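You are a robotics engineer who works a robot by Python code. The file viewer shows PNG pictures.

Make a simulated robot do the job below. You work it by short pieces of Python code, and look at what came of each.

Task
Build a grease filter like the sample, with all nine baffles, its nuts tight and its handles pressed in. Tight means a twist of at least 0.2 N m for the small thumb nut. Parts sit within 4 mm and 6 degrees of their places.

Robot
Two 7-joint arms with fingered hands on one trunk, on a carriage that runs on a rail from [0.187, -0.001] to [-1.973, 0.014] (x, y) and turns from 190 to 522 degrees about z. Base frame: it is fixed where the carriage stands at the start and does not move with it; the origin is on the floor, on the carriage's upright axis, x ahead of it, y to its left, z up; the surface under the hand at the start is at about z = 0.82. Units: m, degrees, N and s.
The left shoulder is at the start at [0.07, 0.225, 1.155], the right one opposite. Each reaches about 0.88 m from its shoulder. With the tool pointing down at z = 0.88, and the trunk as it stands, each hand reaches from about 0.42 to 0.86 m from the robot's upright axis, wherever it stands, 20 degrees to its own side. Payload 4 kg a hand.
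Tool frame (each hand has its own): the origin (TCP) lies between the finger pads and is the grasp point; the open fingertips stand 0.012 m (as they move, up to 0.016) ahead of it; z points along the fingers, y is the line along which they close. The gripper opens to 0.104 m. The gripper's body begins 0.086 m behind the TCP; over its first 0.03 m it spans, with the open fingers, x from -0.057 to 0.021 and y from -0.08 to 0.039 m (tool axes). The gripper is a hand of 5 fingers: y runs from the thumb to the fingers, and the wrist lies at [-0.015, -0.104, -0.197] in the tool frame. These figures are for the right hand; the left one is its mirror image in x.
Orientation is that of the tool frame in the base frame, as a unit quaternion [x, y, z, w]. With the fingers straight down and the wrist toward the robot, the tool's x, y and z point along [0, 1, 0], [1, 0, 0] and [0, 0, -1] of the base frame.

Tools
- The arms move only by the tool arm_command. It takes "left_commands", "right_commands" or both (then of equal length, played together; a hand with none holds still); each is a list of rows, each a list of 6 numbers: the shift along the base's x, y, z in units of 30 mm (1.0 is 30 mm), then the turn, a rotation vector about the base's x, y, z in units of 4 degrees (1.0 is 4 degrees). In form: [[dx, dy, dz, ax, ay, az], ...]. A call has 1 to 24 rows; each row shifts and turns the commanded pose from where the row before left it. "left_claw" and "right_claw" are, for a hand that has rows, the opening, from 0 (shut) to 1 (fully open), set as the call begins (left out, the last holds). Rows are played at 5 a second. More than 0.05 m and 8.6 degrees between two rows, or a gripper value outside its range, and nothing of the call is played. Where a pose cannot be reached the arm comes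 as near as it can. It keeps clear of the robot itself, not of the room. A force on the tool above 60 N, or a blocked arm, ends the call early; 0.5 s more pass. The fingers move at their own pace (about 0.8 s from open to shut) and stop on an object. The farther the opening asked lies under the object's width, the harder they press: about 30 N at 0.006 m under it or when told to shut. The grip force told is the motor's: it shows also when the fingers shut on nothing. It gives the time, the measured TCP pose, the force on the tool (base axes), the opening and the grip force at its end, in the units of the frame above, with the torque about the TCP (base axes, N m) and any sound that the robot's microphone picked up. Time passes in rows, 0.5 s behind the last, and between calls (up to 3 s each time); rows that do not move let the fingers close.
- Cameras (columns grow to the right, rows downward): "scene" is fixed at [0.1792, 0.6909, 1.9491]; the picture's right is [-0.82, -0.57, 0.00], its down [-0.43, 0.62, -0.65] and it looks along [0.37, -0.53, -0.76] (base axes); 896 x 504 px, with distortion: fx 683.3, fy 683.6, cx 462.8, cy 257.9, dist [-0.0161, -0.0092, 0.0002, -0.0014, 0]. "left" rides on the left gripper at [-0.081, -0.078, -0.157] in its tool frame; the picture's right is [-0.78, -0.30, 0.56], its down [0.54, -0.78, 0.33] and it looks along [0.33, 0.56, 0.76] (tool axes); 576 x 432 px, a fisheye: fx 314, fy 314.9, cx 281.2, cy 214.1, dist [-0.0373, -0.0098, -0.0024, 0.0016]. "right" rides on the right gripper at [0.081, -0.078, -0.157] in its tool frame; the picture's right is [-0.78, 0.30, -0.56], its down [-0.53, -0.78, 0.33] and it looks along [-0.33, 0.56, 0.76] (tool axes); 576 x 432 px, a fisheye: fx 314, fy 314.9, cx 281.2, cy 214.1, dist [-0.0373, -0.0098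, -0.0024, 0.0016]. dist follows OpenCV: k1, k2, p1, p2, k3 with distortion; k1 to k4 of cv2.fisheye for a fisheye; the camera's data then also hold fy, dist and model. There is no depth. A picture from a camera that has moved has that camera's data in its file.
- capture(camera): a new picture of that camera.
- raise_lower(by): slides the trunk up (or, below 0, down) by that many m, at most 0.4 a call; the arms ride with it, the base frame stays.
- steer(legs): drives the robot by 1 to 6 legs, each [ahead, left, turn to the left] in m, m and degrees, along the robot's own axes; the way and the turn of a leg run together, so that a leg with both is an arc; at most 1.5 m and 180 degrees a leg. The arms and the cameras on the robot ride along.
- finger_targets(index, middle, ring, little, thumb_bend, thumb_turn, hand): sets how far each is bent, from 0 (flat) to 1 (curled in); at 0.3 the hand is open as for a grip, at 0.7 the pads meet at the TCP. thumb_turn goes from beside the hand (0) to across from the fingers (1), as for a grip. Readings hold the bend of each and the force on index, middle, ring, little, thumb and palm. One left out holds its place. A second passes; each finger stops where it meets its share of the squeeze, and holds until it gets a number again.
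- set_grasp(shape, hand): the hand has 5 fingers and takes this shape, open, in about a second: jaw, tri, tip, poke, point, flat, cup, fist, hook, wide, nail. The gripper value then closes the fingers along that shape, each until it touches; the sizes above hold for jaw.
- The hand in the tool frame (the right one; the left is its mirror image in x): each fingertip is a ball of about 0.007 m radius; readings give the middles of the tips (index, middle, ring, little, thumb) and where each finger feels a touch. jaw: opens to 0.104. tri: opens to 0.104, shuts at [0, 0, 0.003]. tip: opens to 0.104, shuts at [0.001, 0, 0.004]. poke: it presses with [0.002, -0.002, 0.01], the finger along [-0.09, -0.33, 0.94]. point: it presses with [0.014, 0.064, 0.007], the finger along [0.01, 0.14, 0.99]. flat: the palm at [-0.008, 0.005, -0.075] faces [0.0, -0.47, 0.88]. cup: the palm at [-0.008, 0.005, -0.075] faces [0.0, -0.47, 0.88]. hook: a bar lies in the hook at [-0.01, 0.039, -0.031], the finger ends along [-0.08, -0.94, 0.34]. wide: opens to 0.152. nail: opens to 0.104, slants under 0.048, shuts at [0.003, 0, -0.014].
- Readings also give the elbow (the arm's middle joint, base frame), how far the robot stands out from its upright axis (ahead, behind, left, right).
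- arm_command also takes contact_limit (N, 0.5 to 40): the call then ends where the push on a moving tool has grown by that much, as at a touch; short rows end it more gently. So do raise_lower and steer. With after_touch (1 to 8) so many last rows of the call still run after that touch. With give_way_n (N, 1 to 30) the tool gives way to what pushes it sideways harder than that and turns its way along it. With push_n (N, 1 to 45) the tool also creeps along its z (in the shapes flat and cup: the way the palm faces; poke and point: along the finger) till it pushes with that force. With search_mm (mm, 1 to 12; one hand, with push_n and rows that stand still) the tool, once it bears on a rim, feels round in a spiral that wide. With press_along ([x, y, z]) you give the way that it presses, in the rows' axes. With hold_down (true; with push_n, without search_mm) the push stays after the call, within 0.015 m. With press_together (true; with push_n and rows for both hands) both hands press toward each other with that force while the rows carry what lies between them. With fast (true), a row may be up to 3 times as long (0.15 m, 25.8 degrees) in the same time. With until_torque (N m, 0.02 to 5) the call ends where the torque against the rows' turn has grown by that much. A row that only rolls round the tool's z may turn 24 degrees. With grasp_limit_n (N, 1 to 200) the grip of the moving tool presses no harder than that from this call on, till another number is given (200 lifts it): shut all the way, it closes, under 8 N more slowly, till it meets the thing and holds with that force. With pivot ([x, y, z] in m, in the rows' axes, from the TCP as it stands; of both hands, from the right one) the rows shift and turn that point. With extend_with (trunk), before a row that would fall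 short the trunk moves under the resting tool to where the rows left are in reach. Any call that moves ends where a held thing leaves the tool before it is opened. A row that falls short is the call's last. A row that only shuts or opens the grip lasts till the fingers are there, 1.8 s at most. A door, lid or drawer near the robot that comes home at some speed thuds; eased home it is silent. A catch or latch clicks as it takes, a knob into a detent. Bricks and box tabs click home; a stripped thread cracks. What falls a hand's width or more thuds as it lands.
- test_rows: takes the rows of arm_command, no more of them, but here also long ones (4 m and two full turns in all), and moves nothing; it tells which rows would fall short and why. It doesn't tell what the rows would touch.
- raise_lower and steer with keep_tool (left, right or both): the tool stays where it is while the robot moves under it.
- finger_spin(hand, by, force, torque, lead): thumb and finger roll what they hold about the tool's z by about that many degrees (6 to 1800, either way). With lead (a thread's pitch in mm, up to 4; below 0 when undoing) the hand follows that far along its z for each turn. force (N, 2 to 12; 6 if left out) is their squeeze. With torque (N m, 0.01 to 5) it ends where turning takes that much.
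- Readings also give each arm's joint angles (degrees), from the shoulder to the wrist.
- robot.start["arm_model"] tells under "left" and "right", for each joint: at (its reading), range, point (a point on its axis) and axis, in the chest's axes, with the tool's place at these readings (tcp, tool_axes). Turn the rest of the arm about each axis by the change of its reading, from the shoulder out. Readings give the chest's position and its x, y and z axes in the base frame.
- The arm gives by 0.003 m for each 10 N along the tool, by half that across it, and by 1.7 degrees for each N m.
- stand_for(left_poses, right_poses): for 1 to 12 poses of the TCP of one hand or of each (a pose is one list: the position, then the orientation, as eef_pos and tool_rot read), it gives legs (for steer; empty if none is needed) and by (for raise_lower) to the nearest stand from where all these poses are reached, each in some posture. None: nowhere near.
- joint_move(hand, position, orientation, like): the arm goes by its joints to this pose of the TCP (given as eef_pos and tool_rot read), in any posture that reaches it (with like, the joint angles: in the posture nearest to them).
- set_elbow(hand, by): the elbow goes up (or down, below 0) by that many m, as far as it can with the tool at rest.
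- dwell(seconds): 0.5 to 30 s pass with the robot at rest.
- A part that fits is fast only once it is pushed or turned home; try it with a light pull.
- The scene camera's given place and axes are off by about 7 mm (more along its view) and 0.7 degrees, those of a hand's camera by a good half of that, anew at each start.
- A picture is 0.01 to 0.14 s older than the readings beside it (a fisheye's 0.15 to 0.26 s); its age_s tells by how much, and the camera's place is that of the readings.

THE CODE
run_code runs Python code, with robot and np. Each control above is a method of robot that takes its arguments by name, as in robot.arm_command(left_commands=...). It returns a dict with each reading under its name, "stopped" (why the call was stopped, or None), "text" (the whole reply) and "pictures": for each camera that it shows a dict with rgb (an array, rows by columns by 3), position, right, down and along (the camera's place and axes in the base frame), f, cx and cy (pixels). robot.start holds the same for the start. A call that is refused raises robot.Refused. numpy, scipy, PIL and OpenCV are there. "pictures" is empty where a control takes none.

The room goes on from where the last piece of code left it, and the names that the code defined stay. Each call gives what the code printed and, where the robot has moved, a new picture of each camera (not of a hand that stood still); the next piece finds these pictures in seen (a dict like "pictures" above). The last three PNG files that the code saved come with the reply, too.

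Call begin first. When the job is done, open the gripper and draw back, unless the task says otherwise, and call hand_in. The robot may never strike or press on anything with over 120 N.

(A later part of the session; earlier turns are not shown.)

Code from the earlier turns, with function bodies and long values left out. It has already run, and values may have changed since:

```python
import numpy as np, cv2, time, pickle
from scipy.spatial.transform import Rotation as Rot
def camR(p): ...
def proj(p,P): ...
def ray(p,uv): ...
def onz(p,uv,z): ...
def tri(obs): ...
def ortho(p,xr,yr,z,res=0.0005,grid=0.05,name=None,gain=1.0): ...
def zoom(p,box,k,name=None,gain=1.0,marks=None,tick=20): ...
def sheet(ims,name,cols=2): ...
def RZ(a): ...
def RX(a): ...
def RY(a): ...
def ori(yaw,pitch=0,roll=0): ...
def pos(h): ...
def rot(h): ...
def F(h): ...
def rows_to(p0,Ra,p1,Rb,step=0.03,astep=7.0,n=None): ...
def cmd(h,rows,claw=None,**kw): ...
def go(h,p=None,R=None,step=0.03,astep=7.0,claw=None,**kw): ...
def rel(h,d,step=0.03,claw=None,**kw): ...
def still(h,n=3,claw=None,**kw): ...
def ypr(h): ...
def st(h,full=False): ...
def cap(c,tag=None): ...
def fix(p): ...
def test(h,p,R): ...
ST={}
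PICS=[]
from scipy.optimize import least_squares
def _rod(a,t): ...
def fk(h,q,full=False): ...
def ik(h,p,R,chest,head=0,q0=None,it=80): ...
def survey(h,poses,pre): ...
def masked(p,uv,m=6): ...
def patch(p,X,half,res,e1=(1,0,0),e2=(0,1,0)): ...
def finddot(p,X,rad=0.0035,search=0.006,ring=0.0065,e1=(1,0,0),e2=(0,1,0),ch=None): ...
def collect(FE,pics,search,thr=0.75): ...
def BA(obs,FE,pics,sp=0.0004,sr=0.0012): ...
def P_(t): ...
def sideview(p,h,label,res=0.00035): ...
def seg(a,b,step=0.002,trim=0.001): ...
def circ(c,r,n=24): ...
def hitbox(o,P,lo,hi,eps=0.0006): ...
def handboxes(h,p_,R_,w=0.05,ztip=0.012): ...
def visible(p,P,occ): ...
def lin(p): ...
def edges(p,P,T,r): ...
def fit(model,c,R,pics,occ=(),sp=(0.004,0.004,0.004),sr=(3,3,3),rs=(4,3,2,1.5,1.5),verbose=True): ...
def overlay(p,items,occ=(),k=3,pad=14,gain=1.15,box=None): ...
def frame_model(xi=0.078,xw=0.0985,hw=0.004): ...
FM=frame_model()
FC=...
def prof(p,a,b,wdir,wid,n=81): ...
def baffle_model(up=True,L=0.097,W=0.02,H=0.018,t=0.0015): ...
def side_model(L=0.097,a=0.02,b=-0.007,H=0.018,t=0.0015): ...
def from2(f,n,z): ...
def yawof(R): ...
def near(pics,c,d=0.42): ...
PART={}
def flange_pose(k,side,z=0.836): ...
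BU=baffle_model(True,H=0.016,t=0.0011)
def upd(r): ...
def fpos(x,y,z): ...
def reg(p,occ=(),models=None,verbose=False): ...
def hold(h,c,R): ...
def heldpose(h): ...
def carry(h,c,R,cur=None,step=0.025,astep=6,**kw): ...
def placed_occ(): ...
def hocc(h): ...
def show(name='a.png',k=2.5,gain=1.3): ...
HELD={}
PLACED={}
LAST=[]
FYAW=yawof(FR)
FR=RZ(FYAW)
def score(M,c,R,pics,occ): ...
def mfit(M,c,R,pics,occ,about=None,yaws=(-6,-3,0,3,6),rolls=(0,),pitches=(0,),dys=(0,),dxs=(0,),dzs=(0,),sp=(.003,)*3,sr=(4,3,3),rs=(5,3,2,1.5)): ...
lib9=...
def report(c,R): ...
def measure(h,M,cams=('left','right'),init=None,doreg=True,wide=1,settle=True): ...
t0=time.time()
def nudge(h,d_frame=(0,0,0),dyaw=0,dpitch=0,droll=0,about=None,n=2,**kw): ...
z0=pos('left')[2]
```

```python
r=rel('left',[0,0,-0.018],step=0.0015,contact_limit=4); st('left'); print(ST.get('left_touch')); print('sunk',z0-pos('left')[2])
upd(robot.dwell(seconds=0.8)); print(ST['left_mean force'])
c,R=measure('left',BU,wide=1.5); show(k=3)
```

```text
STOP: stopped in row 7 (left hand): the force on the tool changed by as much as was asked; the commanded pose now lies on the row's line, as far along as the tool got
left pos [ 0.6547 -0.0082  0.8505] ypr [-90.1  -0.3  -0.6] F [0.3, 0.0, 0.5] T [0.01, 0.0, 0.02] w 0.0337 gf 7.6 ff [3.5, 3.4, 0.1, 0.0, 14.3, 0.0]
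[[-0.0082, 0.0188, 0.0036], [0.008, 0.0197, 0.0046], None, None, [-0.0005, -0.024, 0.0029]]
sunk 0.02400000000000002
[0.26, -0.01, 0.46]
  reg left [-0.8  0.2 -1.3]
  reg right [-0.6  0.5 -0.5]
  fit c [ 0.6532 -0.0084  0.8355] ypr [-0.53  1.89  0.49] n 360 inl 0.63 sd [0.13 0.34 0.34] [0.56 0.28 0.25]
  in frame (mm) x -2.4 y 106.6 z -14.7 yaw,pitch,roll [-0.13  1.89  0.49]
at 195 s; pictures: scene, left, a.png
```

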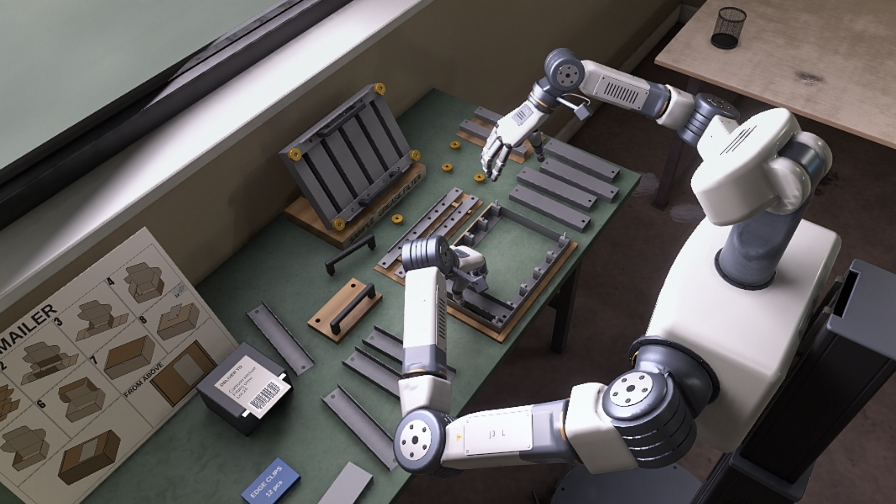

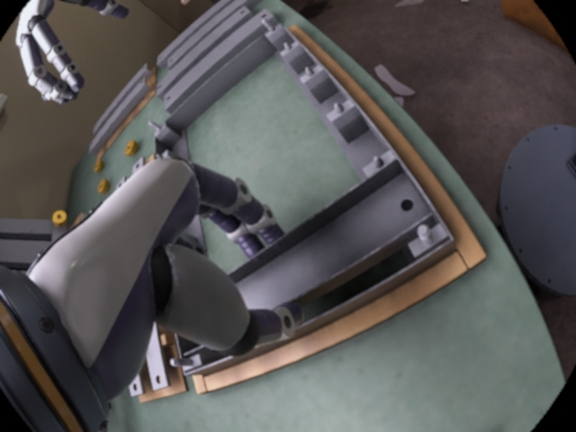

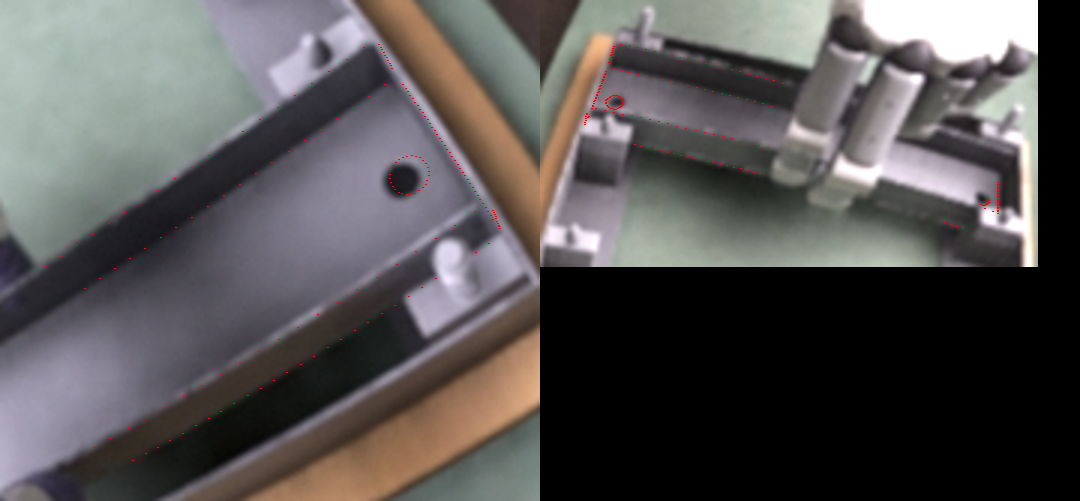

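```python
r=upd(robot.finger_targets(index=0.52,middle=0.52,hand='left')); st('left',1); print([l for l in r['text'].split('\n') if 'sound' in l])
rel('left',[0,-0.0005,0.03],step=0.006); st('left')
rel('left',[0,0,0.05],claw=0.054/0.104)
def walls():
    B=[((-.1,-.142,-.03),(-.0985,.142,0)),((.0985,-.142,-.03),(.1,.142,0)),((-.1,-.142,-.03),(.1,-.1405,0)),((-.1,.1405,-.03),(.1,.142,0))]
    return B
FM['B']=FM['B']+walls()
def holeheavy(M,pts,k=3):
    E=M['E']; s=np.zeros(len(E),bool)
    for q in pts: s|=np.hypot(E[:,0]-q[0],E[:,1]-q[1])<0.0045
    return dict(M,E=np.vstack([E]+[E[s]]*k))
HP=[(0.088,0),(-0.088,0)]
BU=holeheavy(baffle_model(True,H=0.016,t=0.0011),HP); BD=holeheavy(baffle_model(False,H=0.016,t=0.0011),HP,2); SM=holeheavy(side_model(H=0.016,t=0.0011),HP,2)
c,R=measure('left',BU,init=(fpos(0,0.1065,-0.028),FR)); show(k=3)
```

```text
left pos [ 0.6546 -0.0081  0.851 ] ypr [-90.1  -0.5  -0.6] F [1.1, 0.6, 0.6] T [0.06, -0.01, 0.03] w 0.0417 gf 6.4 ff [0.0, 0.0, 0.0, 0.1, 11.9, 0.0]
   j [52.9, 22.8, -56.5, 93.3, 76.8, -75.8, -34.3] elbow [0.4804, 0.3387, 0.972] chest [0.15, -0.0011, 1.1552] 
   tips [[-0.0084, 0.0298, 0.0036], [0.0092, 0.0294, 0.0044], [0.0254, -0.0035, -0.0646], [0.0363, -0.0044, -0.0702], [0.0001, -0.0261, 0.0035]] [0.52, 0.53, 1.0, 1.0, 0.54, 1.0]
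[]
left pos [ 0.6552 -0.0095  0.8808] ypr [-90.1  -0.2  -0.5] F [0.5, 0.5, 0.2] T [0.0, -0.02, -0.01] w 0.0421 gf 0.1 ff [0.1, 0.1, 0.0, 0.1, 0.0, 0.0]
  reg left [-1.1  0.  -0.2]
  reg right [-0.5  0.4 -0.5]
  fit c [ 0.6507 -0.0064  0.8226] ypr [-0.62  0.18 -1.01] n 566 inl 0.50 sd [0.27 0.18 0.24] [0.53 0.26 0.19]
  in frame (mm) x -4.9 y 108.7 z -27.6 yaw,pitch,roll [-0.21  0.18 -1.01]
at 199 s; pictures: scene, left, a.png
```

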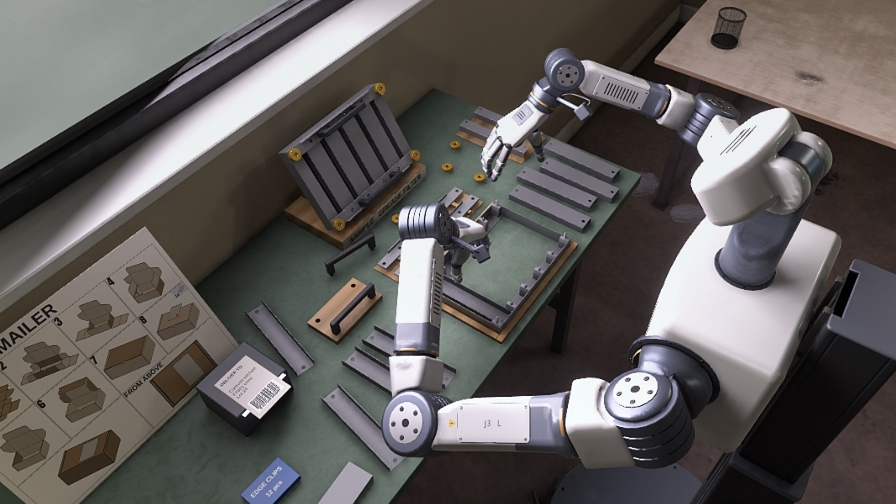

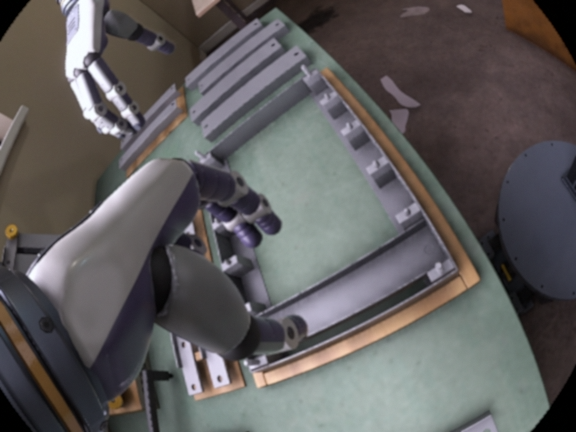

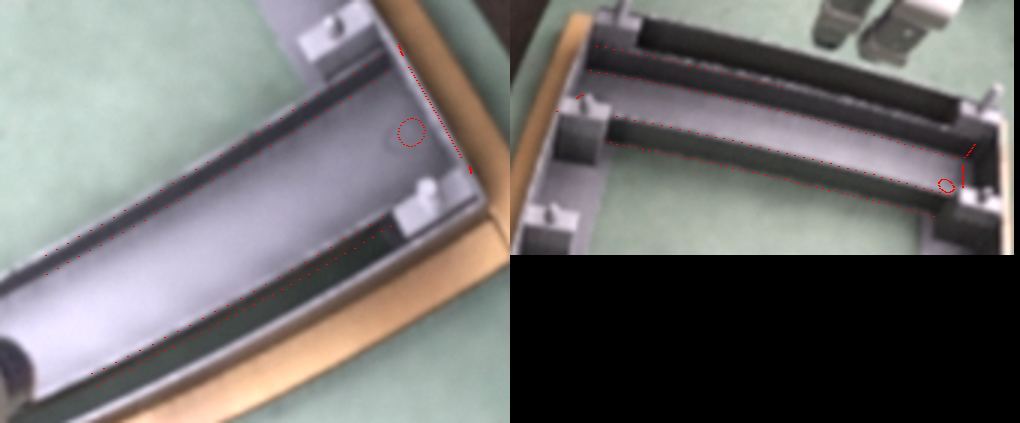

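```python
PLACED['E']=(BU,fpos(0,0.1087,-0.0283),FR)
lib10=r'''
def pick_wide(h,c,R,dz,yawrel,opn=0.048,shut=0.032,lift=0.03,hover=0.06,M=None):
    Rh=R@ori(yawrel); g=c+R@np.array([0,0,dz])
    go(h,g+[0,0,hover],Rh,claw=opn/0.104); go(h,g+[0,0,0.022],Rh,step=0.012); still(h,1)
    r=go(h,g,Rh,step=0.003,contact_limit=4)
    if r['stopped']:
        print('early',np.round(pos(h)-g,4),ST.get(h+'_touch'))
        if np.linalg.norm(pos(h)-g)>0.002: return False
    still(h,5,claw=shut/0.104); st(h); print('  d',np.round(pos(h)-g,4),ST.get(h+'_touch'))
    if ST[h+'_finger_force']<5: return False
    HELD[h]=(Rh.T@(c-g),Rh.T@R)
    rel(h,[0,0,lift],step=0.006); st(h); return ST[h+'_finger_force']>4
def align(h,M,tx,ty,tyaw=0,tol=0.0005,it=3,cams=('left','right'),level=True):
    for i in range(it):
        c,R=measure(h,M,cams); d=RZ(FYAW).T@(c-FC); a=Rot.from_matrix(RZ(FYAW+tyaw).T@R).as_euler('ZYX',degrees=True)
        e=np.array([tx-d[0],ty-d[1],0])
        if np.abs(e).max()<tol and abs(a[0])<0.35 and abs(a[1])<1.0: return True
        if i==it-1: break
        nudge(h,e,dyaw=-a[0],dpitch=-a[1]*(abs(a[1])>0.7)*level*np.cos(np.radians(tyaw)),droll=-a[2]*(abs(a[2])>1.5)*level*np.cos(np.radians(tyaw)))
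    return False
'''
open('lib10.py','w').write(lib10); exec(lib10)
def flat(k,z=0.8208): c,R=PART[k]; return np.r_[c[:2],z],RZ(yawof(R))
c,R=flat('l2'); c[1]+=0.0004
if pick_wide('left',c,R,0.015,-90):
    rel('left',[0,0,0.045],step=0.015)
    carry('left',fpos(0,0.053,0.045),FR,step=0.02,astep=4)
    carry('left',fpos(0,0.053,0.010),FR,step=0.01,contact_limit=5)
    print(align('left',BU,0,0.053)); show(k=3)
```

```text
left pos [0.6717 0.1676 0.8382] ypr [-87.6  -0.1   0.1] F [1.1, -0.7, 0.1] T [0.02, -0.01, 0.02] w 0.0343 gf 15.8 ff [7.7, 7.9, 0.1, 0.0, 15.5, 0.1]
  d [-0.0023 -0.0005  0.0024] [[-0.0096, 0.0202, 0.0041], [0.0083, 0.0198, 0.004], None, None, [-0.0001, -0.0203, 0.003]]
left pos [0.6724 0.1676 0.8667] ypr [-87.6  -0.1   0.1] F [0.7, 0.0, -1.0] T [-0.02, 0.02, 0.01] w 0.0341 gf 13.0 ff [8.2, 7.4, 0.0, 0.0, 15.4, 0.1]
  reg left [ 0.  -0.5 -0.5]
  reg right [-0.5  0.4 -0.6]
  fit c [ 0.6547 -0.0627  0.8593] ypr [0.36 0.07 0.27] n 530 inl 0.57 sd [0.1  0.3  0.43] [0.57 0.32 0.21]
  in frame (mm) x -0.5 y 52.3 z 9.1 yaw,pitch,roll [0.76 0.07 0.27]
  reg left [-0.9  0.  -0.4]
  reg right [-0.5  0.4 -0.6]
  fit c [ 0.6577 -0.0608  0.8583] ypr [-1.2   1.44  0.49] n 530 inl 0.71 sd [0.09 0.32 0.44] [0.51 0.32 0.22]
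  in frame (mm) x 2.5 y 54.3 z 8.0 yaw,pitch,roll [-0.8   1.44  0.49]
  reg left [-1.   0.2 -0.5]
  reg right [-0.5  0.3 -0.6]
  fit c [ 0.6545 -0.0627  0.8587] ypr [-0.17 -0.51  0.66] n 535 inl 0.72 sd [0.1  0.3  0.36] [0.52 0.26 0.2 ]
  in frame (mm) x -0.8 y 52.3 z 8.5 yaw,pitch,roll [ 0.24 -0.51  0.66]
False
at 219 s; pictures: scene, left, a.png
```

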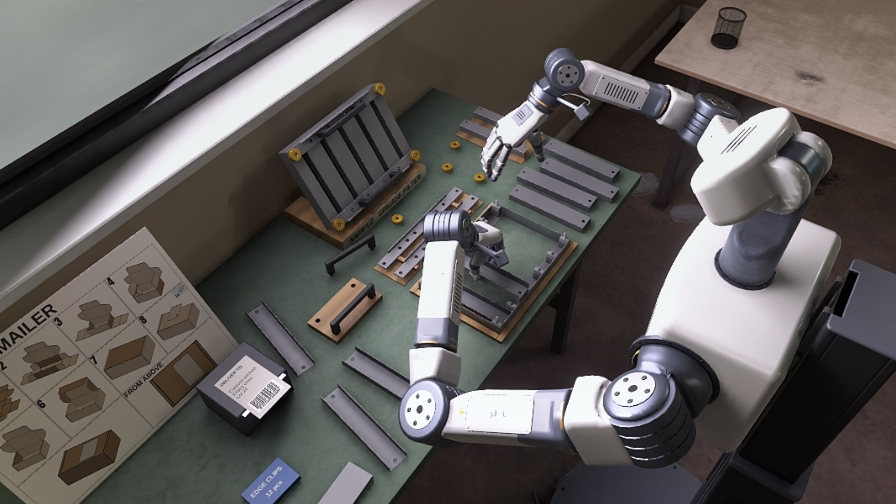

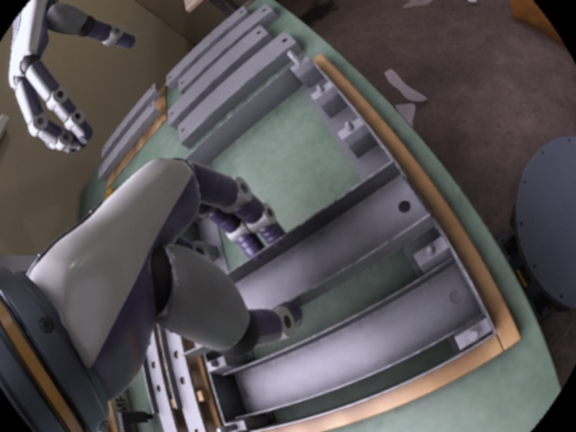

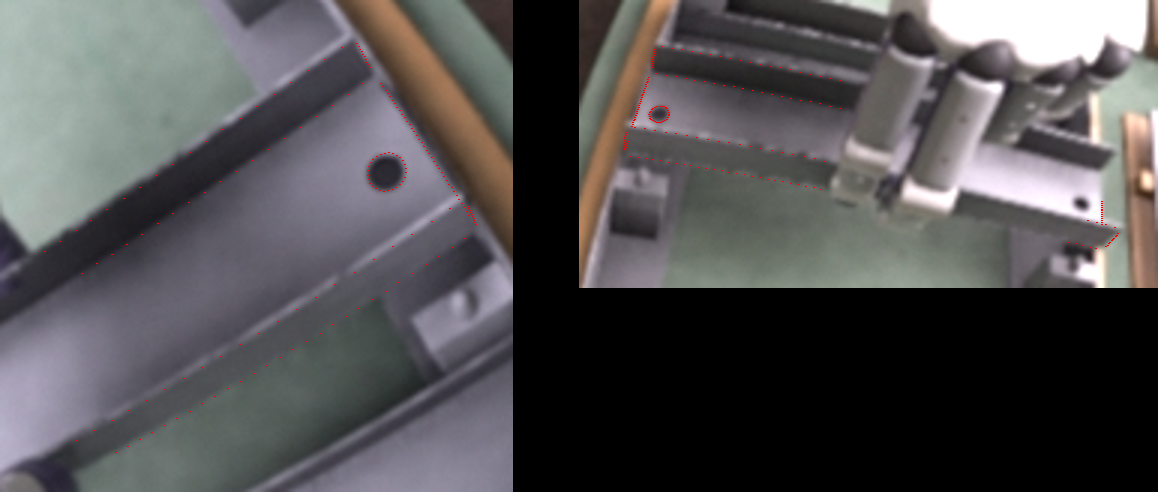

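```python
def handboxes(h,p_,R_,w=0.05,ztip=0.011):
    e=w/2+0.02
    B=[((-0.019,0.0,-0.03),(0.019,e+0.008,ztip)),((-0.011,-e-0.006,-0.03),(0.011,0.0,ztip)),((-0.047,-0.052,-0.13),(0.021,0.045,-0.04)),((-0.019,-0.052,-0.06),(0.019,e+0.018,-0.02)),((-0.05,-0.14,-0.24),(0.025,-0.02,-0.12))]
    if w>0.09: B.append(((-0.052,0.04,-0.08),(0.018,0.078,ztip)))
    if h=='left': B=[((-hi[0],lo[1],lo[2]),(-lo[0],hi[1],hi[2])) for lo,hi in B]
    return (np.array(p_),np.array(R_),B)
def lower(h,zt,step=0.002,lim=4):
    """lower held part so that its origin goes to frame height zt; returns the frame height reached"""
    z=heldpose(h)[0][2]-FC[2]
    r=rel(h,[0,0,zt-z],step=step,contact_limit=lim); upd(robot.dwell(seconds=0.5)); st(h)
    z=heldpose(h)[0][2]-FC[2]; print('  part z %.1f mm'%(z*1e3),'meanF',ST[h+'_mean force'],ST.get(h+'_touch')); return z
nudge('left',(0.0006,0.0004,0))
z=lower('left',-0.029)
```

```text
STOP: stopped in row 19 (left hand): the force on the tool changed by as much as was asked; the commanded pose now lies on the row's line, as far along as the tool got
left pos [ 0.6551 -0.0625  0.8401] ypr [-90.5  -0.2   1.3] F [-0.4, 1.2, 0.6] T [-0.08, 0.01, 0.02] w 0.0333 gf 6.3 ff [3.8, 3.7, 0.1, 0.0, 8.7, 0.1]
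  part z -26.0 mm meanF [-0.96, 1.6, 0.69] [[-0.0086, 0.0188, 0.0041], [0.0094, 0.0185, 0.0041], None, None, [0.0001, -0.0207, 0.0022]]
at 225 s; pictures: scene, left
```

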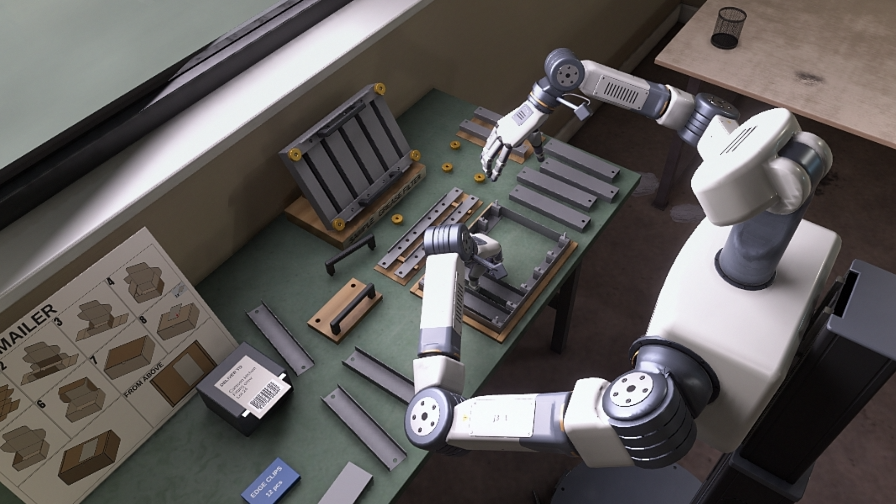

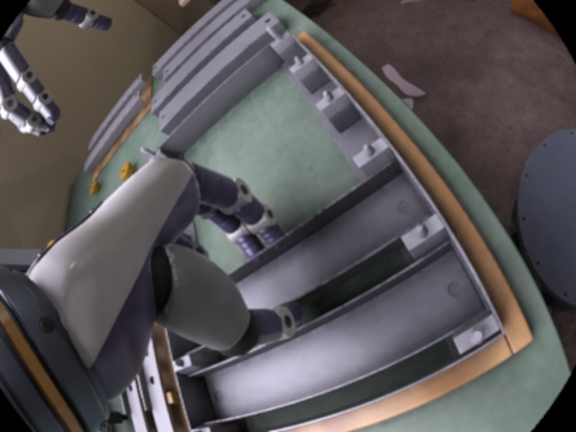

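```python
def pick_wide(h,c,R,dz,yawrel,opn=0.048,shut=0.032,lift=0.03,hover=0.06,dx=0.0):
    Rh=R@ori(yawrel); g=c+R@np.array([dx,0,dz])
    go(h,g+[0,0,hover],Rh,claw=opn/0.104); go(h,g+[0,0,0.022],Rh,step=0.012); still(h,1)
    ps=[pos(h)]; still(h,1); 
    r=go(h,g,Rh,step=0.003,contact_limit=4)
    if r['stopped']:
        print('early',np.round(pos(h)-g,4),ST.get(h+'_touch'))
        if np.linalg.norm(pos(h)-g)>0.0025: return False
    still(h,5,claw=shut/0.104); st(h); print('  d',np.round(pos(h)-g,4),ST.get(h+'_touch'))
    if ST[h+'_finger_force']<5: return False
    a=Rh.T@(c-pos(h)); b=Rh.T@(c-g); a[1]=b[1]; HELD[h]=(a,Rh.T@R)
    rel(h,[0,0,lift],step=0.006); st(h); return ST[h+'_finger_force']>4
def measure(h,M,cams=('left','right'),init=None,doreg=True,wide=1,settle=True):
    if settle: still(h,2)
    c,R=init or heldpose(h); occ=[hocc('left'),hocc('right')]+placed_occ()
    ps=[cap(k) for k in cams]
    big=[(tuple(np.array(lo)-.003),tuple(np.array(hi)+.003)) for lo,hi in M['B']]
    if doreg: ps=[reg(p,occ+[(c,R,big)],verbose=True) for p in ps]
    occ=occ+[(FC,FR,FM['B'])]
    w=wide; c,R=mfit(M,c,R,ps,occ,yaws=(-1.2*w,0,1.2*w),pitches=(-1.2*w,1.2*w),dxs=np.array([-.003,-.0015,0,.0015,.003])*w,sp=(.003,)*3,sr=(4,3,3),rs=(3,2,1.5))
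    hold(h,c,R); report(c,R); LAST[:]=[ps,M,c,R,occ]; return c,R
def release_fingers(h,db=0.04,up=0.03):
    b=ST[h+'_bend']; r=upd(robot.finger_targets(index=b[0]-db,middle=b[1]-db,hand=h)); st(h)
    s=[l for l in r['text'].split('\n') if 'sound' in l or 'hear' in l]
    if s: print(s)
    rel(h,[0,0,up],step=0.005); st(h)
def do_lower(k,y,pre=None):
    c,R=flat(k)
    if not pick_wide('left',c,R,0.0145,-90): return False
    rel('left',[0,0,0.045],step=0.015)
    carry('left',fpos(0,y,0.045),FR,step=0.02,astep=4)
    carry('left',fpos(0,y,0.010),FR,step=0.01,contact_limit=5)
    ok=align('left',BU,0,y,tol=0.0008); show(k=3); return ok
release_fingers('left'); rel('left',[0,0,0.05])
PLACED['D']=(BU,fpos(0,0.053,-0.0283),FR)
ok=do_lower('l3',-0.0008); print(ok)
if ok: z=lower('left',-0.029)
```

```text
left pos [ 0.6551 -0.0628  0.84  ] ypr [-90.3  -0.5   1.1] F [-0.6, 1.1, 1.5] T [0.07, 0.02, 0.03] w 0.0417 gf 2.4 ff [0.0, 0.0, 0.0, 0.0, 4.8, 0.1]
left pos [ 0.6543 -0.0625  0.8692] ypr [-90.3  -0.5   1.1] F [0.1, 0.2, 0.6] T [0.01, 0.0, 0.01] w 0.0406 gf 0.0 ff [0.0, 0.0, 0.0, 0.1, 0.0, 0.0]
left pos [0.6734 0.2313 0.8347] ypr [-90.2   0.3   0. ] F [-0.1, 0.2, 0.2] T [0.03, -0.01, 0.0] w 0.0347 gf 12.6 ff [3.4, 4.1, 0.1, 0.0, 7.4, 0.1]
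  d [-0.0004 -0.0004 -0.0006] [[-0.0092, 0.0195, 0.0044], [0.009, 0.0192, 0.0047], None, None, [-0.0002, -0.0208, 0.0027]]
left pos [0.6746 0.2284 0.8643] ypr [-90.2   0.3   0. ] F [-1.1, 0.4, -1.7] T [0.02, -0.03, 0.02] w 0.0347 gf 13.9 ff [6.3, 6.7, 0.0, 0.0, 13.1, 0.0]
  reg left [-1.4  0.6 -0.3]
  reg right [-0.5  0.4 -0.5]
  fit c [ 0.6552 -0.1151  0.8587] ypr [0.65 0.   0.46] n 639 inl 0.70 sd [0.1  0.2  0.25] [0.52 0.17 0.13]
  in frame (mm) x 0.3 y 0.0 z 8.5 yaw,pitch,roll [1.05 0.   0.46]
  reg left [-1.5 -0.5  0.4]
  reg right [-0.4  0.4 -0.5]
  fit c [ 0.6554 -0.1167  0.8595] ypr [-2.2   1.18  0.34] n 684 inl 0.76 sd [0.1  0.18 0.22] [0.48 0.15 0.11]
  in frame (mm) x 0.5 y -1.6 z 9.2 yaw,pitch,roll [-1.8   1.18  0.34]
  reg left [-0.9 -0.7 -1. ]
  reg right [-0.5  0.4 -0.5]
  fit c [ 0.6549 -0.1153  0.8596] ypr [ 0.36 -0.62  0.73] n 644 inl 0.69 sd [0.1  0.2  0.24] [0.51 0.17 0.13]
  in frame (mm) x 0.0 y -0.2 z 9.3 yaw,pitch,roll [ 0.76 -0.62  0.73]
False
at 249 s; pictures: scene, left, a.png
```

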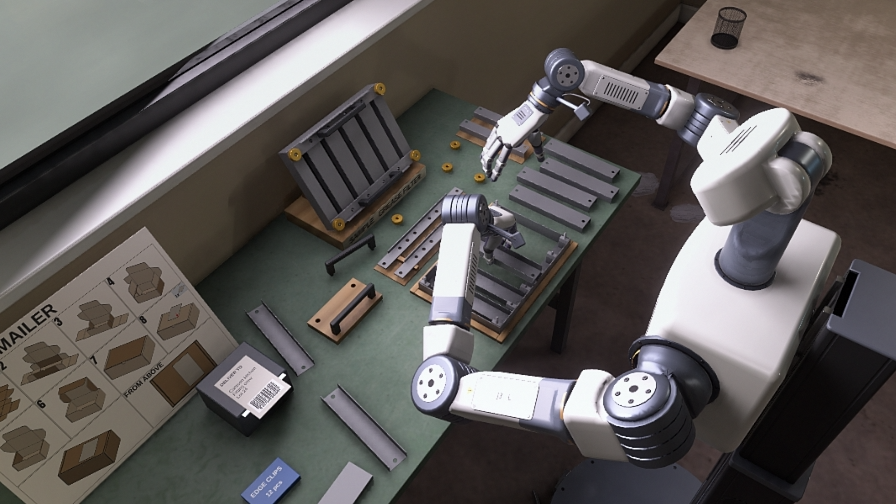

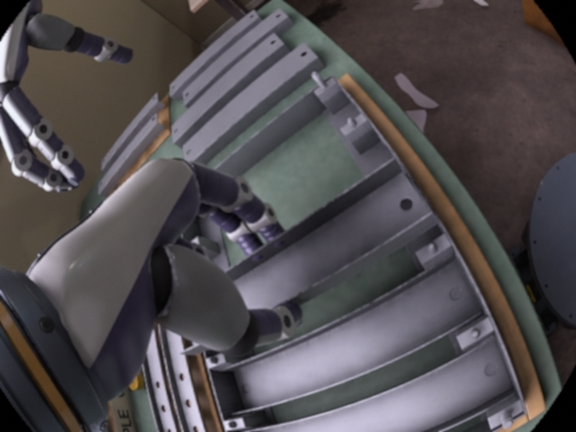

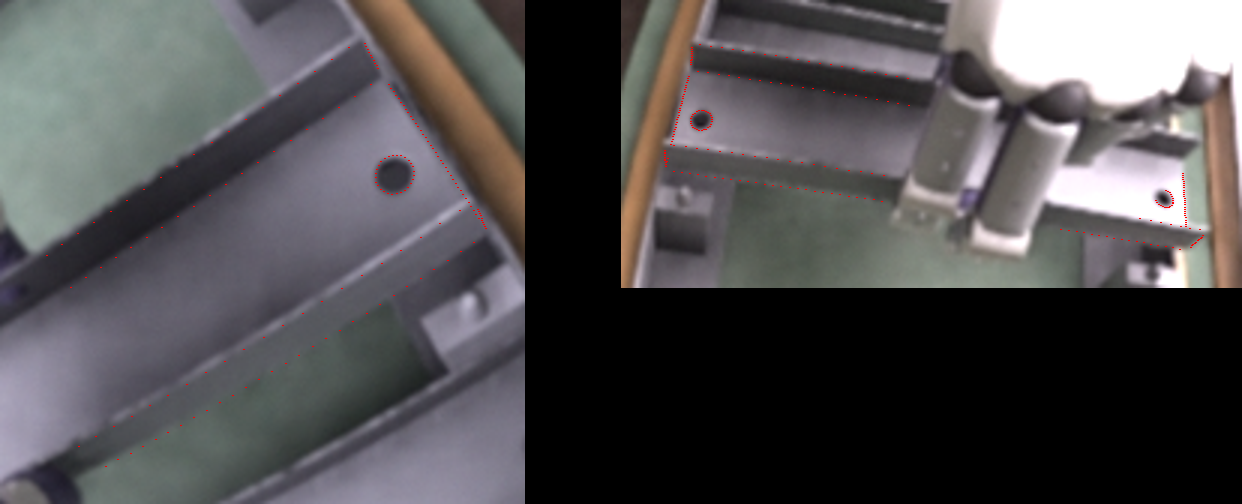

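```python
nudge('left',(0,-0.0004,0),dyaw=-0.4)
z=lower('left',-0.029)
if z<-0.022:
    release_fingers('left'); rel('left',[0,0,0.05])
    PLACED['C']=(BU,fpos(0,-0.001,-0.0283),FR)
    go('right',[0.70,-0.34,0.98],ori(62,0))
    c,R=flat('l4')
    if pick_wide('left',c,R,0.0145,-90,lift=0.012):
        def wob(n=5):
            for i in range(n):
                nudge('left',(0,0,0.001*(-1)**i),dyaw=1.5*(-1)**i); still('left',1); p=cap('left')
                c,R=heldpose('left'); uv,s,Q=finddot(p,c+R@[-0.088,0,0.001],search=0.005)
                print(np.round(uv,2),round(s,2),ST['left_finger forces'],ST['left_bend'])
        wob(6)
        b=ST['left_bend']; r=upd(robot.finger_targets(index=b[0]+0.015,middle=b[1]+0.015,thumb_bend=b[4]+0.015,hand='left')); st('left',1)
        wob(6)
```

```text
STOP: stopped in row 20 (left hand): the force on the tool changed by as much as was asked; the commanded pose now lies on the row's line, as far along as the tool got
left pos [ 0.6541 -0.1169  0.837 ] ypr [-90.2  -0.2   1.4] F [-1.3, -0.4, 1.2] T [0.0, -0.02, -0.07] w 0.0334 gf 8.3 ff [3.8, 3.9, 0.0, 0.0, 16.1, 0.1]
  part z -27.3 mm meanF [0.6, -0.84, 0.86] [[-0.0084, 0.019, 0.0036], [0.0091, 0.0193, 0.0038], None, None, [-0.0003, -0.0251, 0.0019]]
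left pos [ 0.6541 -0.1169  0.8371] ypr [-90.1  -0.5   1.5] F [0.1, -2.2, 0.1] T [0.1, -0.03, -0.01] w 0.0408 gf 10.0 ff [0.0, 0.0, 0.0, 0.0, 20.4, 0.0]
left pos [ 0.655  -0.116   0.8673] ypr [-90.   -0.2   1.5] F [0.1, -0.5, 0.2] T [0.04, -0.03, -0.01] w 0.0403 gf 0.1 ff [0.0, 0.0, 0.0, 0.0, 0.1, 0.0]
left pos [0.6544 0.3311 0.835 ] ypr [-1.01e+02 -3.00e-01 -1.00e-01] F [0.2, -1.4, 0.4] T [-0.02, -0.01, 0.02] w 0.0346 gf 12.7 ff [3.9, 4.3, 0.1, 0.0, 8.3, 0.0]
  d [ 0.0017 -0.0002 -0.0003] [[-0.0093, 0.0188, 0.0036], [0.0085, 0.0194, 0.0041], None, None, [-0.0005, -0.0213, 0.0029]]
left pos [0.6529 0.3303 0.8476] ypr [-101.1   -0.3   -0.3] F [-0.2, -0.3, -1.6] T [-0.02, -0.01, -0.01] w 0.034 gf 10.5 ff [5.9, 5.9, 0.1, 0.1, 11.8, 0.0]
[406.58 203.16] 0.98 [5.4, 5.3, 0.0, 0.0, 10.7, 0.0] [0.57, 0.57, 1.0, 1.0, 0.56, 1.0]
[406.3  203.11] 0.99 [5.4, 5.2, 0.0, 0.1, 10.8, 0.1] [0.57, 0.57, 1.0, 1.0, 0.56, 1.0]
[405.67 201.51] 0.98 [4.4, 5.2, 0.0, 0.1, 9.6, 0.0] [0.57, 0.57, 1.0, 1.0, 0.57, 1.0]
[405.62 202.51] 0.99 [5.6, 5.8, 0.1, 0.1, 11.5, 0.0] [0.57, 0.57, 1.0, 1.0, 0.56, 1.0]
[406.1  204.19] 0.99 [3.5, 4.2, 0.0, 0.1, 7.7, 0.0] [0.57, 0.57, 1.0, 1.0, 0.56, 1.0]
[406.58 204.3 ] 0.99 [4.0, 4.2, 0.1, 0.0, 8.4, 0.0] [0.57, 0.57, 1.0, 1.0, 0.57, 1.0]
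left pos [0.6541 0.3322 0.8464] ypr [-100.6   -0.3   -0.3] F [-0.1, -0.6, -1.7] T [0.0, -0.02, 0.0] w 0.0363 gf 5.6 ff [3.3, 2.2, 0.0, 0.0, 5.5, 0.1]
   j [44.1, 54.7, -39.4, 82.3, 100.7, -92.6, -82.8] elbow [0.3744, 0.4926, 1.0205] chest [0.1498, -0.0021, 1.1566] 
   tips [[-0.0084, 0.0236, 0.0045], [0.0075, 0.0249, 0.0038], [0.025, -0.0054, -0.0659], [0.0371, -0.0061, -0.0707], [0.002, -0.0256, 0.003]] [0.56, 0.56, 1.0, 1.0, 0.57, 1.0]
[401.29 201.6 ] 0.99 [4.1, 3.4, 0.0, 0.0, 7.6, 0.1] [0.55, 0.56, 1.0, 1.0, 0.58, 1.0]
[404.98 208.4 ] 0.99 [4.2, 3.5, 0.1, 0.0, 7.7, 0.1] [0.57, 0.58, 1.0, 1.0, 0.57, 1.0]
[404.37 205.54] 0.99 [4.2, 3.1, 0.0, 0.0, 7.2, 0.0] [0.56, 0.57, 1.0, 1.0, 0.58, 1.0]
[407.26 208.64] 0.99 [5.8, 4.5, 0.0, 0.0, 10.3, 0.1] [0.59, 0.58, 1.0, 1.0, 0.56, 1.0]
[405.8 206.7] 0.99 [5.8, 4.4, 0.0, 0.0, 10.5, 0.0] [0.59, 0.58, 1.0, 1.0, 0.56, 1.0]
[406.   206.87] 0.99 [6.0, 4.4, 0.0, 0.0, 10.3, 0.0] [0.59, 0.58, 1.0, 1.0, 0.56, 1.0]
at 289 s; pictures: scene, right, left
```

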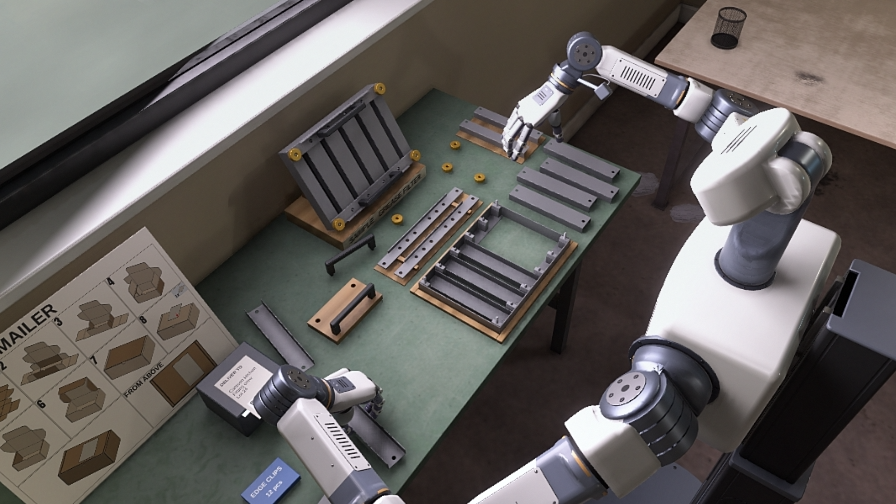

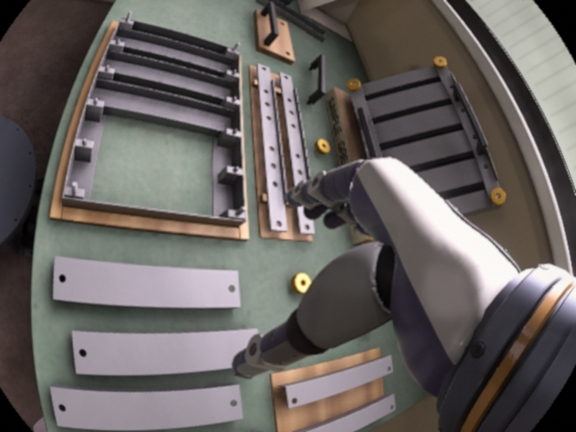

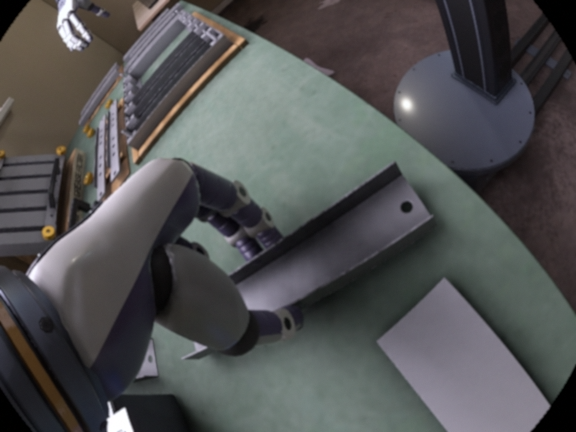

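```python
def align(h,M,tx,ty,tyaw=0,tol=0.0005,ytol=None,atol=0.35,it=3,cams=('left','right'),gain=0.8):
    ytol=ytol or tol
    for i in range(it):
        c,R=measure(h,M,cams); d=RZ(FYAW).T@(c-FC); a=Rot.from_matrix(R@RZ(FYAW+tyaw).T).as_euler('ZYX',degrees=True)
        e=np.array([tx-d[0],ty-d[1],0])
        if abs(e[0])<tol and abs(e[1])<ytol and abs(a[0])<atol and abs(a[1])<1.5: return True
        if i==it-1: break
        nudge(h,e*gain,dyaw=-a[0]*gain*(abs(a[0])>atol*.6),dpitch=-a[1]*gain*(abs(a[1])>1.0),droll=-a[2]*(abs(a[2])>2))
    return False
y=-0.0548
rel('left',[0,0,0.06],step=0.012)
carry('left',fpos(0,y,0.045),FR,step=0.02,astep=4)
carry('left',fpos(0,y,0.010),FR,step=0.01,contact_limit=5)
ok=align('left',BU,0,y,tol=0.0007,ytol=0.001,atol=0.8,it=4); show(k=3); print(ok)
if ok: z=lower('left',-0.0255)
```

```text
reg left [-1.2 -0.4 -0.2]
  reg right [ 0.3 -0.  -0.2]
  fit c [ 0.6582 -0.1687  0.8586] ypr [ 0.61  0.42 -1.26] n 692 inl 0.74 sd [0.09 0.18 0.21] [0.48 0.16 0.12]
  in frame (mm) x 3.7 y -53.6 z 8.4 yaw,pitch,roll [ 1.01  0.42 -1.26]
  reg left [-0.4 -0.1 -0. ]
  reg right [ 0.3 -0.  -0.2]
  fit c [ 0.6537 -0.17    0.8585] ypr [-0.48 -0.12 -1.24] n 695 inl 0.64 sd [0.11 0.18 0.22] [0.51 0.16 0.12]
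  in frame (mm) x -0.8 y -54.9 z 8.3 yaw,pitch,roll [-0.07 -0.12 -1.24]
  reg left [ 0.  -0.6  0.2]
  reg right [ 0.4 -0.1 -0.2]
  fit c [ 0.6524 -0.1696  0.8594] ypr [-0.78 -0.68 -1.16] n 703 inl 0.56 sd [0.11 0.21 0.25] [0.54 0.18 0.13]
  in frame (mm) x -2.1 y -54.6 z 9.1 yaw,pitch,roll [-0.38 -0.68 -1.16]
  reg left [-1.3  0.3 -0.4]
  reg right [ 0.3 -0.  -0.2]
  fit c [ 0.657  -0.1696  0.8576] ypr [-0.09  0.4  -1.1 ] n 692 inl 0.77 sd [0.09 0.18 0.22] [0.5  0.16 0.12]
  in frame (mm) x 2.5 y -54.5 z 7.3 yaw,pitch,roll [ 0.31  0.4  -1.1 ]
False
at 302 s; pictures: scene, left, a.png
```

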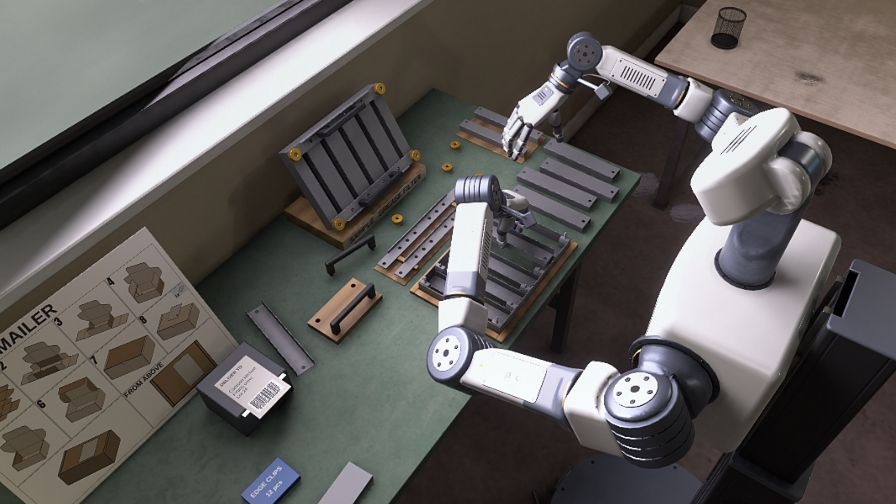

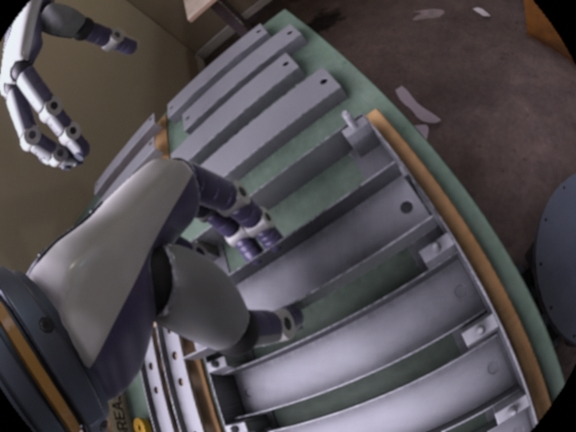

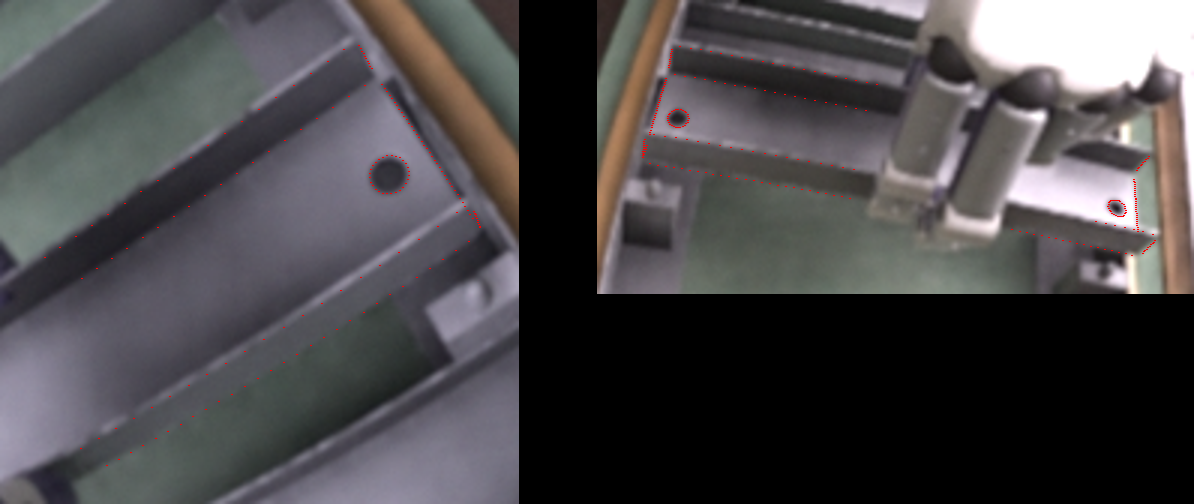

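```python
lib11=r'''
def holefit(M,c,R,ps,occ,search=0.006,thr=0.72,sp=(.003,.003,.002),sr=(2,2,2),verbose=True):
    obs=[]
    for p in ps:
        for H in M['H']:
            X=c+R@np.array(H)
            if not visible(p,X[None],occ)[0]: continue
            uv,s,Q=finddot(p,X,rad=M.get('hr',0.0037),search=search,ring=M.get('ring',0.0065),e1=R[:,0],e2=R[:,1])
            if uv is not None and s>thr: obs.append((p,np.array(H),uv,s))
    if not obs: return c,R,obs
    sig=np.r_[sp,np.radians(sr)]
    pose=lambda x:(c+x[:3],Rot.from_rotvec(x[3:]).as_matrix()@R)
    def f(x):
        a,b=pose(x); return np.r_[np.concatenate([(proj(p,a+b@H)-uv)/0.4 for p,H,uv,s in obs]),x/sig]
    s=least_squares(f,np.zeros(6),x_scale=0.001,loss='soft_l1',f_scale=2)
    if verbose: print('  holes',[(o[0]['cam'][0],round(float(o[1][0]),3),round(o[3],2)) for o in obs],'res %.2f'%(np.abs(f(s.x)[:-6]).max()*0.4))
    return pose(s.x)+(obs,)
def measure(h,M,cams=('left','right'),init=None,doreg=True,settle=True,ps=None):
    if settle and ps is None: still(h,2)
    c,R=init or heldpose(h); occ=[hocc('left'),hocc('right')]+placed_occ()
    if ps is None: ps=[cap(k) for k in cams]
    big=[(tuple(np.array(lo)-.003),tuple(np.array(hi)+.003)) for lo,hi in M['B']]
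    if doreg: ps=[reg(p,occ+[(c,R,big)],verbose=True) for p in ps]
    occ=occ+[(FC,FR,FM['B'])]
    c,R,obs=holefit(M,c,R,ps,occ)
    if len(obs)>=2: c,R=fit(M,c,R,ps,occ=occ,sp=(.0006,.001,.001),sr=(3,1,1),rs=(2,1.5,1.5))
    else: c,R=mfit(M,c,R,ps,occ,yaws=(-1.2,0,1.2),pitches=(-1.2,1.2),dxs=(-.002,0,.002),sp=(.003,)*3,sr=(4,3,3),rs=(3,2,1.5))
    hold(h,c,R); report(c,R); LAST[:]=[ps,M,c,R,occ]; return c,R
'''
open('lib11.py','w').write(lib11); exec(lib11)
BU['H']=[(0.088,0,0.0008),(-0.088,0,0.0008)]; BD['H']=[(0.088,0,0),(-0.088,0,0)]; SM['H']=BD['H']
for i in(8,6,4,2):
    measure('left',BU,ps=PICS[-i:][:2],init=(fpos(0,y,0.009),FR))
```

```text
reg left [-1.2 -0.4 -0.2]
  reg right [ 0.3 -0.  -0.2]
  holes [('l', -0.088, 0.96), ('r', 0.088, 0.93), ('r', -0.088, 0.94)] res 0.12
  fit c [ 0.6582 -0.1686  0.8586] ypr [ 0.66  0.48 -1.17] n 693 inl 0.75 sd [0.09 0.18 0.21] [0.48 0.15 0.12]
  in frame (mm) x 3.7 y -53.5 z 8.3 yaw,pitch,roll [ 1.06  0.48 -1.17]
  reg left [-0.4 -0.1 -0. ]
  reg right [ 0.3 -0.  -0.2]
  holes [('l', -0.088, 0.97), ('r', 0.088, 0.94), ('r', -0.088, 0.94)] res 0.83
  fit c [ 0.6537 -0.1698  0.8584] ypr [-0.34  0.01 -1.11] n 662 inl 0.64 sd [0.1  0.19 0.22] [0.5  0.16 0.13]
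  in frame (mm) x -0.8 y -54.7 z 8.1 yaw,pitch,roll [ 0.07  0.01 -1.11]
  reg left [ 0.  -0.6  0.3]
  reg right [ 0.4 -0.1 -0.2]
  holes [('l', -0.088, 0.97), ('r', 0.088, 0.94), ('r', -0.088, 0.94)] res 1.62
  fit c [ 0.6524 -0.1692  0.859 ] ypr [-0.57 -0.47 -1.01] n 649 inl 0.56 sd [0.11 0.2  0.24] [0.54 0.18 0.13]
  in frame (mm) x -2.1 y -54.2 z 8.7 yaw,pitch,roll [-0.16 -0.47 -1.01]
  reg left [-1.3  0.3 -0.4]
  reg right [ 0.3 -0.  -0.2]
  holes [('l', -0.088, 0.97), ('r', 0.088, 0.94), ('r', -0.088, 0.93)] res 0.15
  fit c [ 0.657  -0.1695  0.8575] ypr [-0.05  0.45 -1.02] n 692 inl 0.78 sd [0.09 0.18 0.21] [0.49 0.15 0.12]
  in frame (mm) x 2.5 y -54.4 z 7.2 yaw,pitch,roll [ 0.35  0.45 -1.02]
at 302 s; pictures: none, as the robot has not moved
```

```python
occ=[hocc('left'),hocc('right')]+placed_occ()
for i in(8,6,4,2):
    a,b=PICS[-i:][:2]
    print('tp',np.round(a['tp'],4),'age',a['age_s'],b['age_s'])
    for p in(a,b):
        c,R,o=holefit(BU,fpos(0,y,0.008),FR,[p],occ,sp=(.005,.005,.0005),sr=(.3,.3,2),verbose=False); report(c,R); print('     ',[np.round(q[2],1) for q in o])
    fit(FM,FC,FR,[a],occ=occ+[(fpos(0,y,0.008),FR,[((-.1,-.024,-.003),(.1,.024,.02))])],sp=(.003,)*3,sr=(.1,)*3,rs=(4,3,2,1.5))
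sheet([overlay(PICS[-i],[(FM,FC,FR)],occ=occ,k=4,box=(330,90,520,350)) for i in(4,2)],'a.png')
```

```text
tp [ 0.6569 -0.1712  0.8746] age 0.257 0.212
  in frame (mm) x 2.8 y -55.5 z 8.0 yaw,pitch,roll [0.18 0.   0.  ]
      [array([405.8, 207.1])]
  in frame (mm) x 3.7 y -53.0 z 7.8 yaw,pitch,roll [ 0.84  0.06 -0.  ]
      [array([239.6, 145.9]), array([ 93.6, 117.5])]
  fit c [ 0.6536 -0.1155  0.8501] ypr [-0.41 -0.01  0.01] n 96 inl 0.95 sd [0.2  0.16 0.42] [0.1  0.1  0.07]
tp [ 0.6547 -0.1719  0.8743] age 0.227 0.216
  in frame (mm) x -1.2 y -54.8 z 8.0 yaw,pitch,roll [-0.  0. -0.]
      [array([405.9, 207.3])]
  in frame (mm) x 0.2 y -54.4 z 7.7 yaw,pitch,roll [ 0.05  0.11 -0.  ]
      [array([236.8, 147.3]), array([ 90.6, 117.2])]
  fit c [ 0.6532 -0.1151  0.8503] ypr [-0.4 -0.   0. ] n 94 inl 0.97 sd [0.2  0.16 0.44] [0.1  0.1  0.07]
tp [ 0.6532 -0.1696  0.8739] age 0.231 0.22
  in frame (mm) x -2.0 y -54.7 z 8.0 yaw,pitch,roll [-0.04 -0.   -0.  ]
      [array([405.9, 207.2])]
  in frame (mm) x 0.1 y -53.7 z 7.7 yaw,pitch,roll [ 0.13  0.12 -0.  ]
      [array([236.6, 146.6]), array([ 90.7, 116.7])]
  fit c [ 0.6526 -0.1157  0.8507] ypr [-0.41 -0.    0.01] n 95 inl 0.94 sd [0.2  0.16 0.44] [0.1  0.1  0.07]
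tp [ 0.6566 -0.172   0.8737] age 0.234 0.223
  in frame (mm) x 1.4 y -54.4 z 8.0 yaw,pitch,roll [-0.11 -0.   -0.  ]
      [array([406. , 207.1])]
  in frame (mm) x 2.4 y -54.5 z 7.7 yaw,pitch,roll [ 0.12  0.11 -0.  ]
      [array([238.5, 147.6]), array([ 92.5, 117.7])]
  fit c [ 0.6535 -0.1147  0.8497] ypr [-0.42 -0.01  0.01] n 93 inl 0.94 sd [0.2  0.16 0.47] [0.1  0.1  0.07]
at 302 s; pictures: a.png
```

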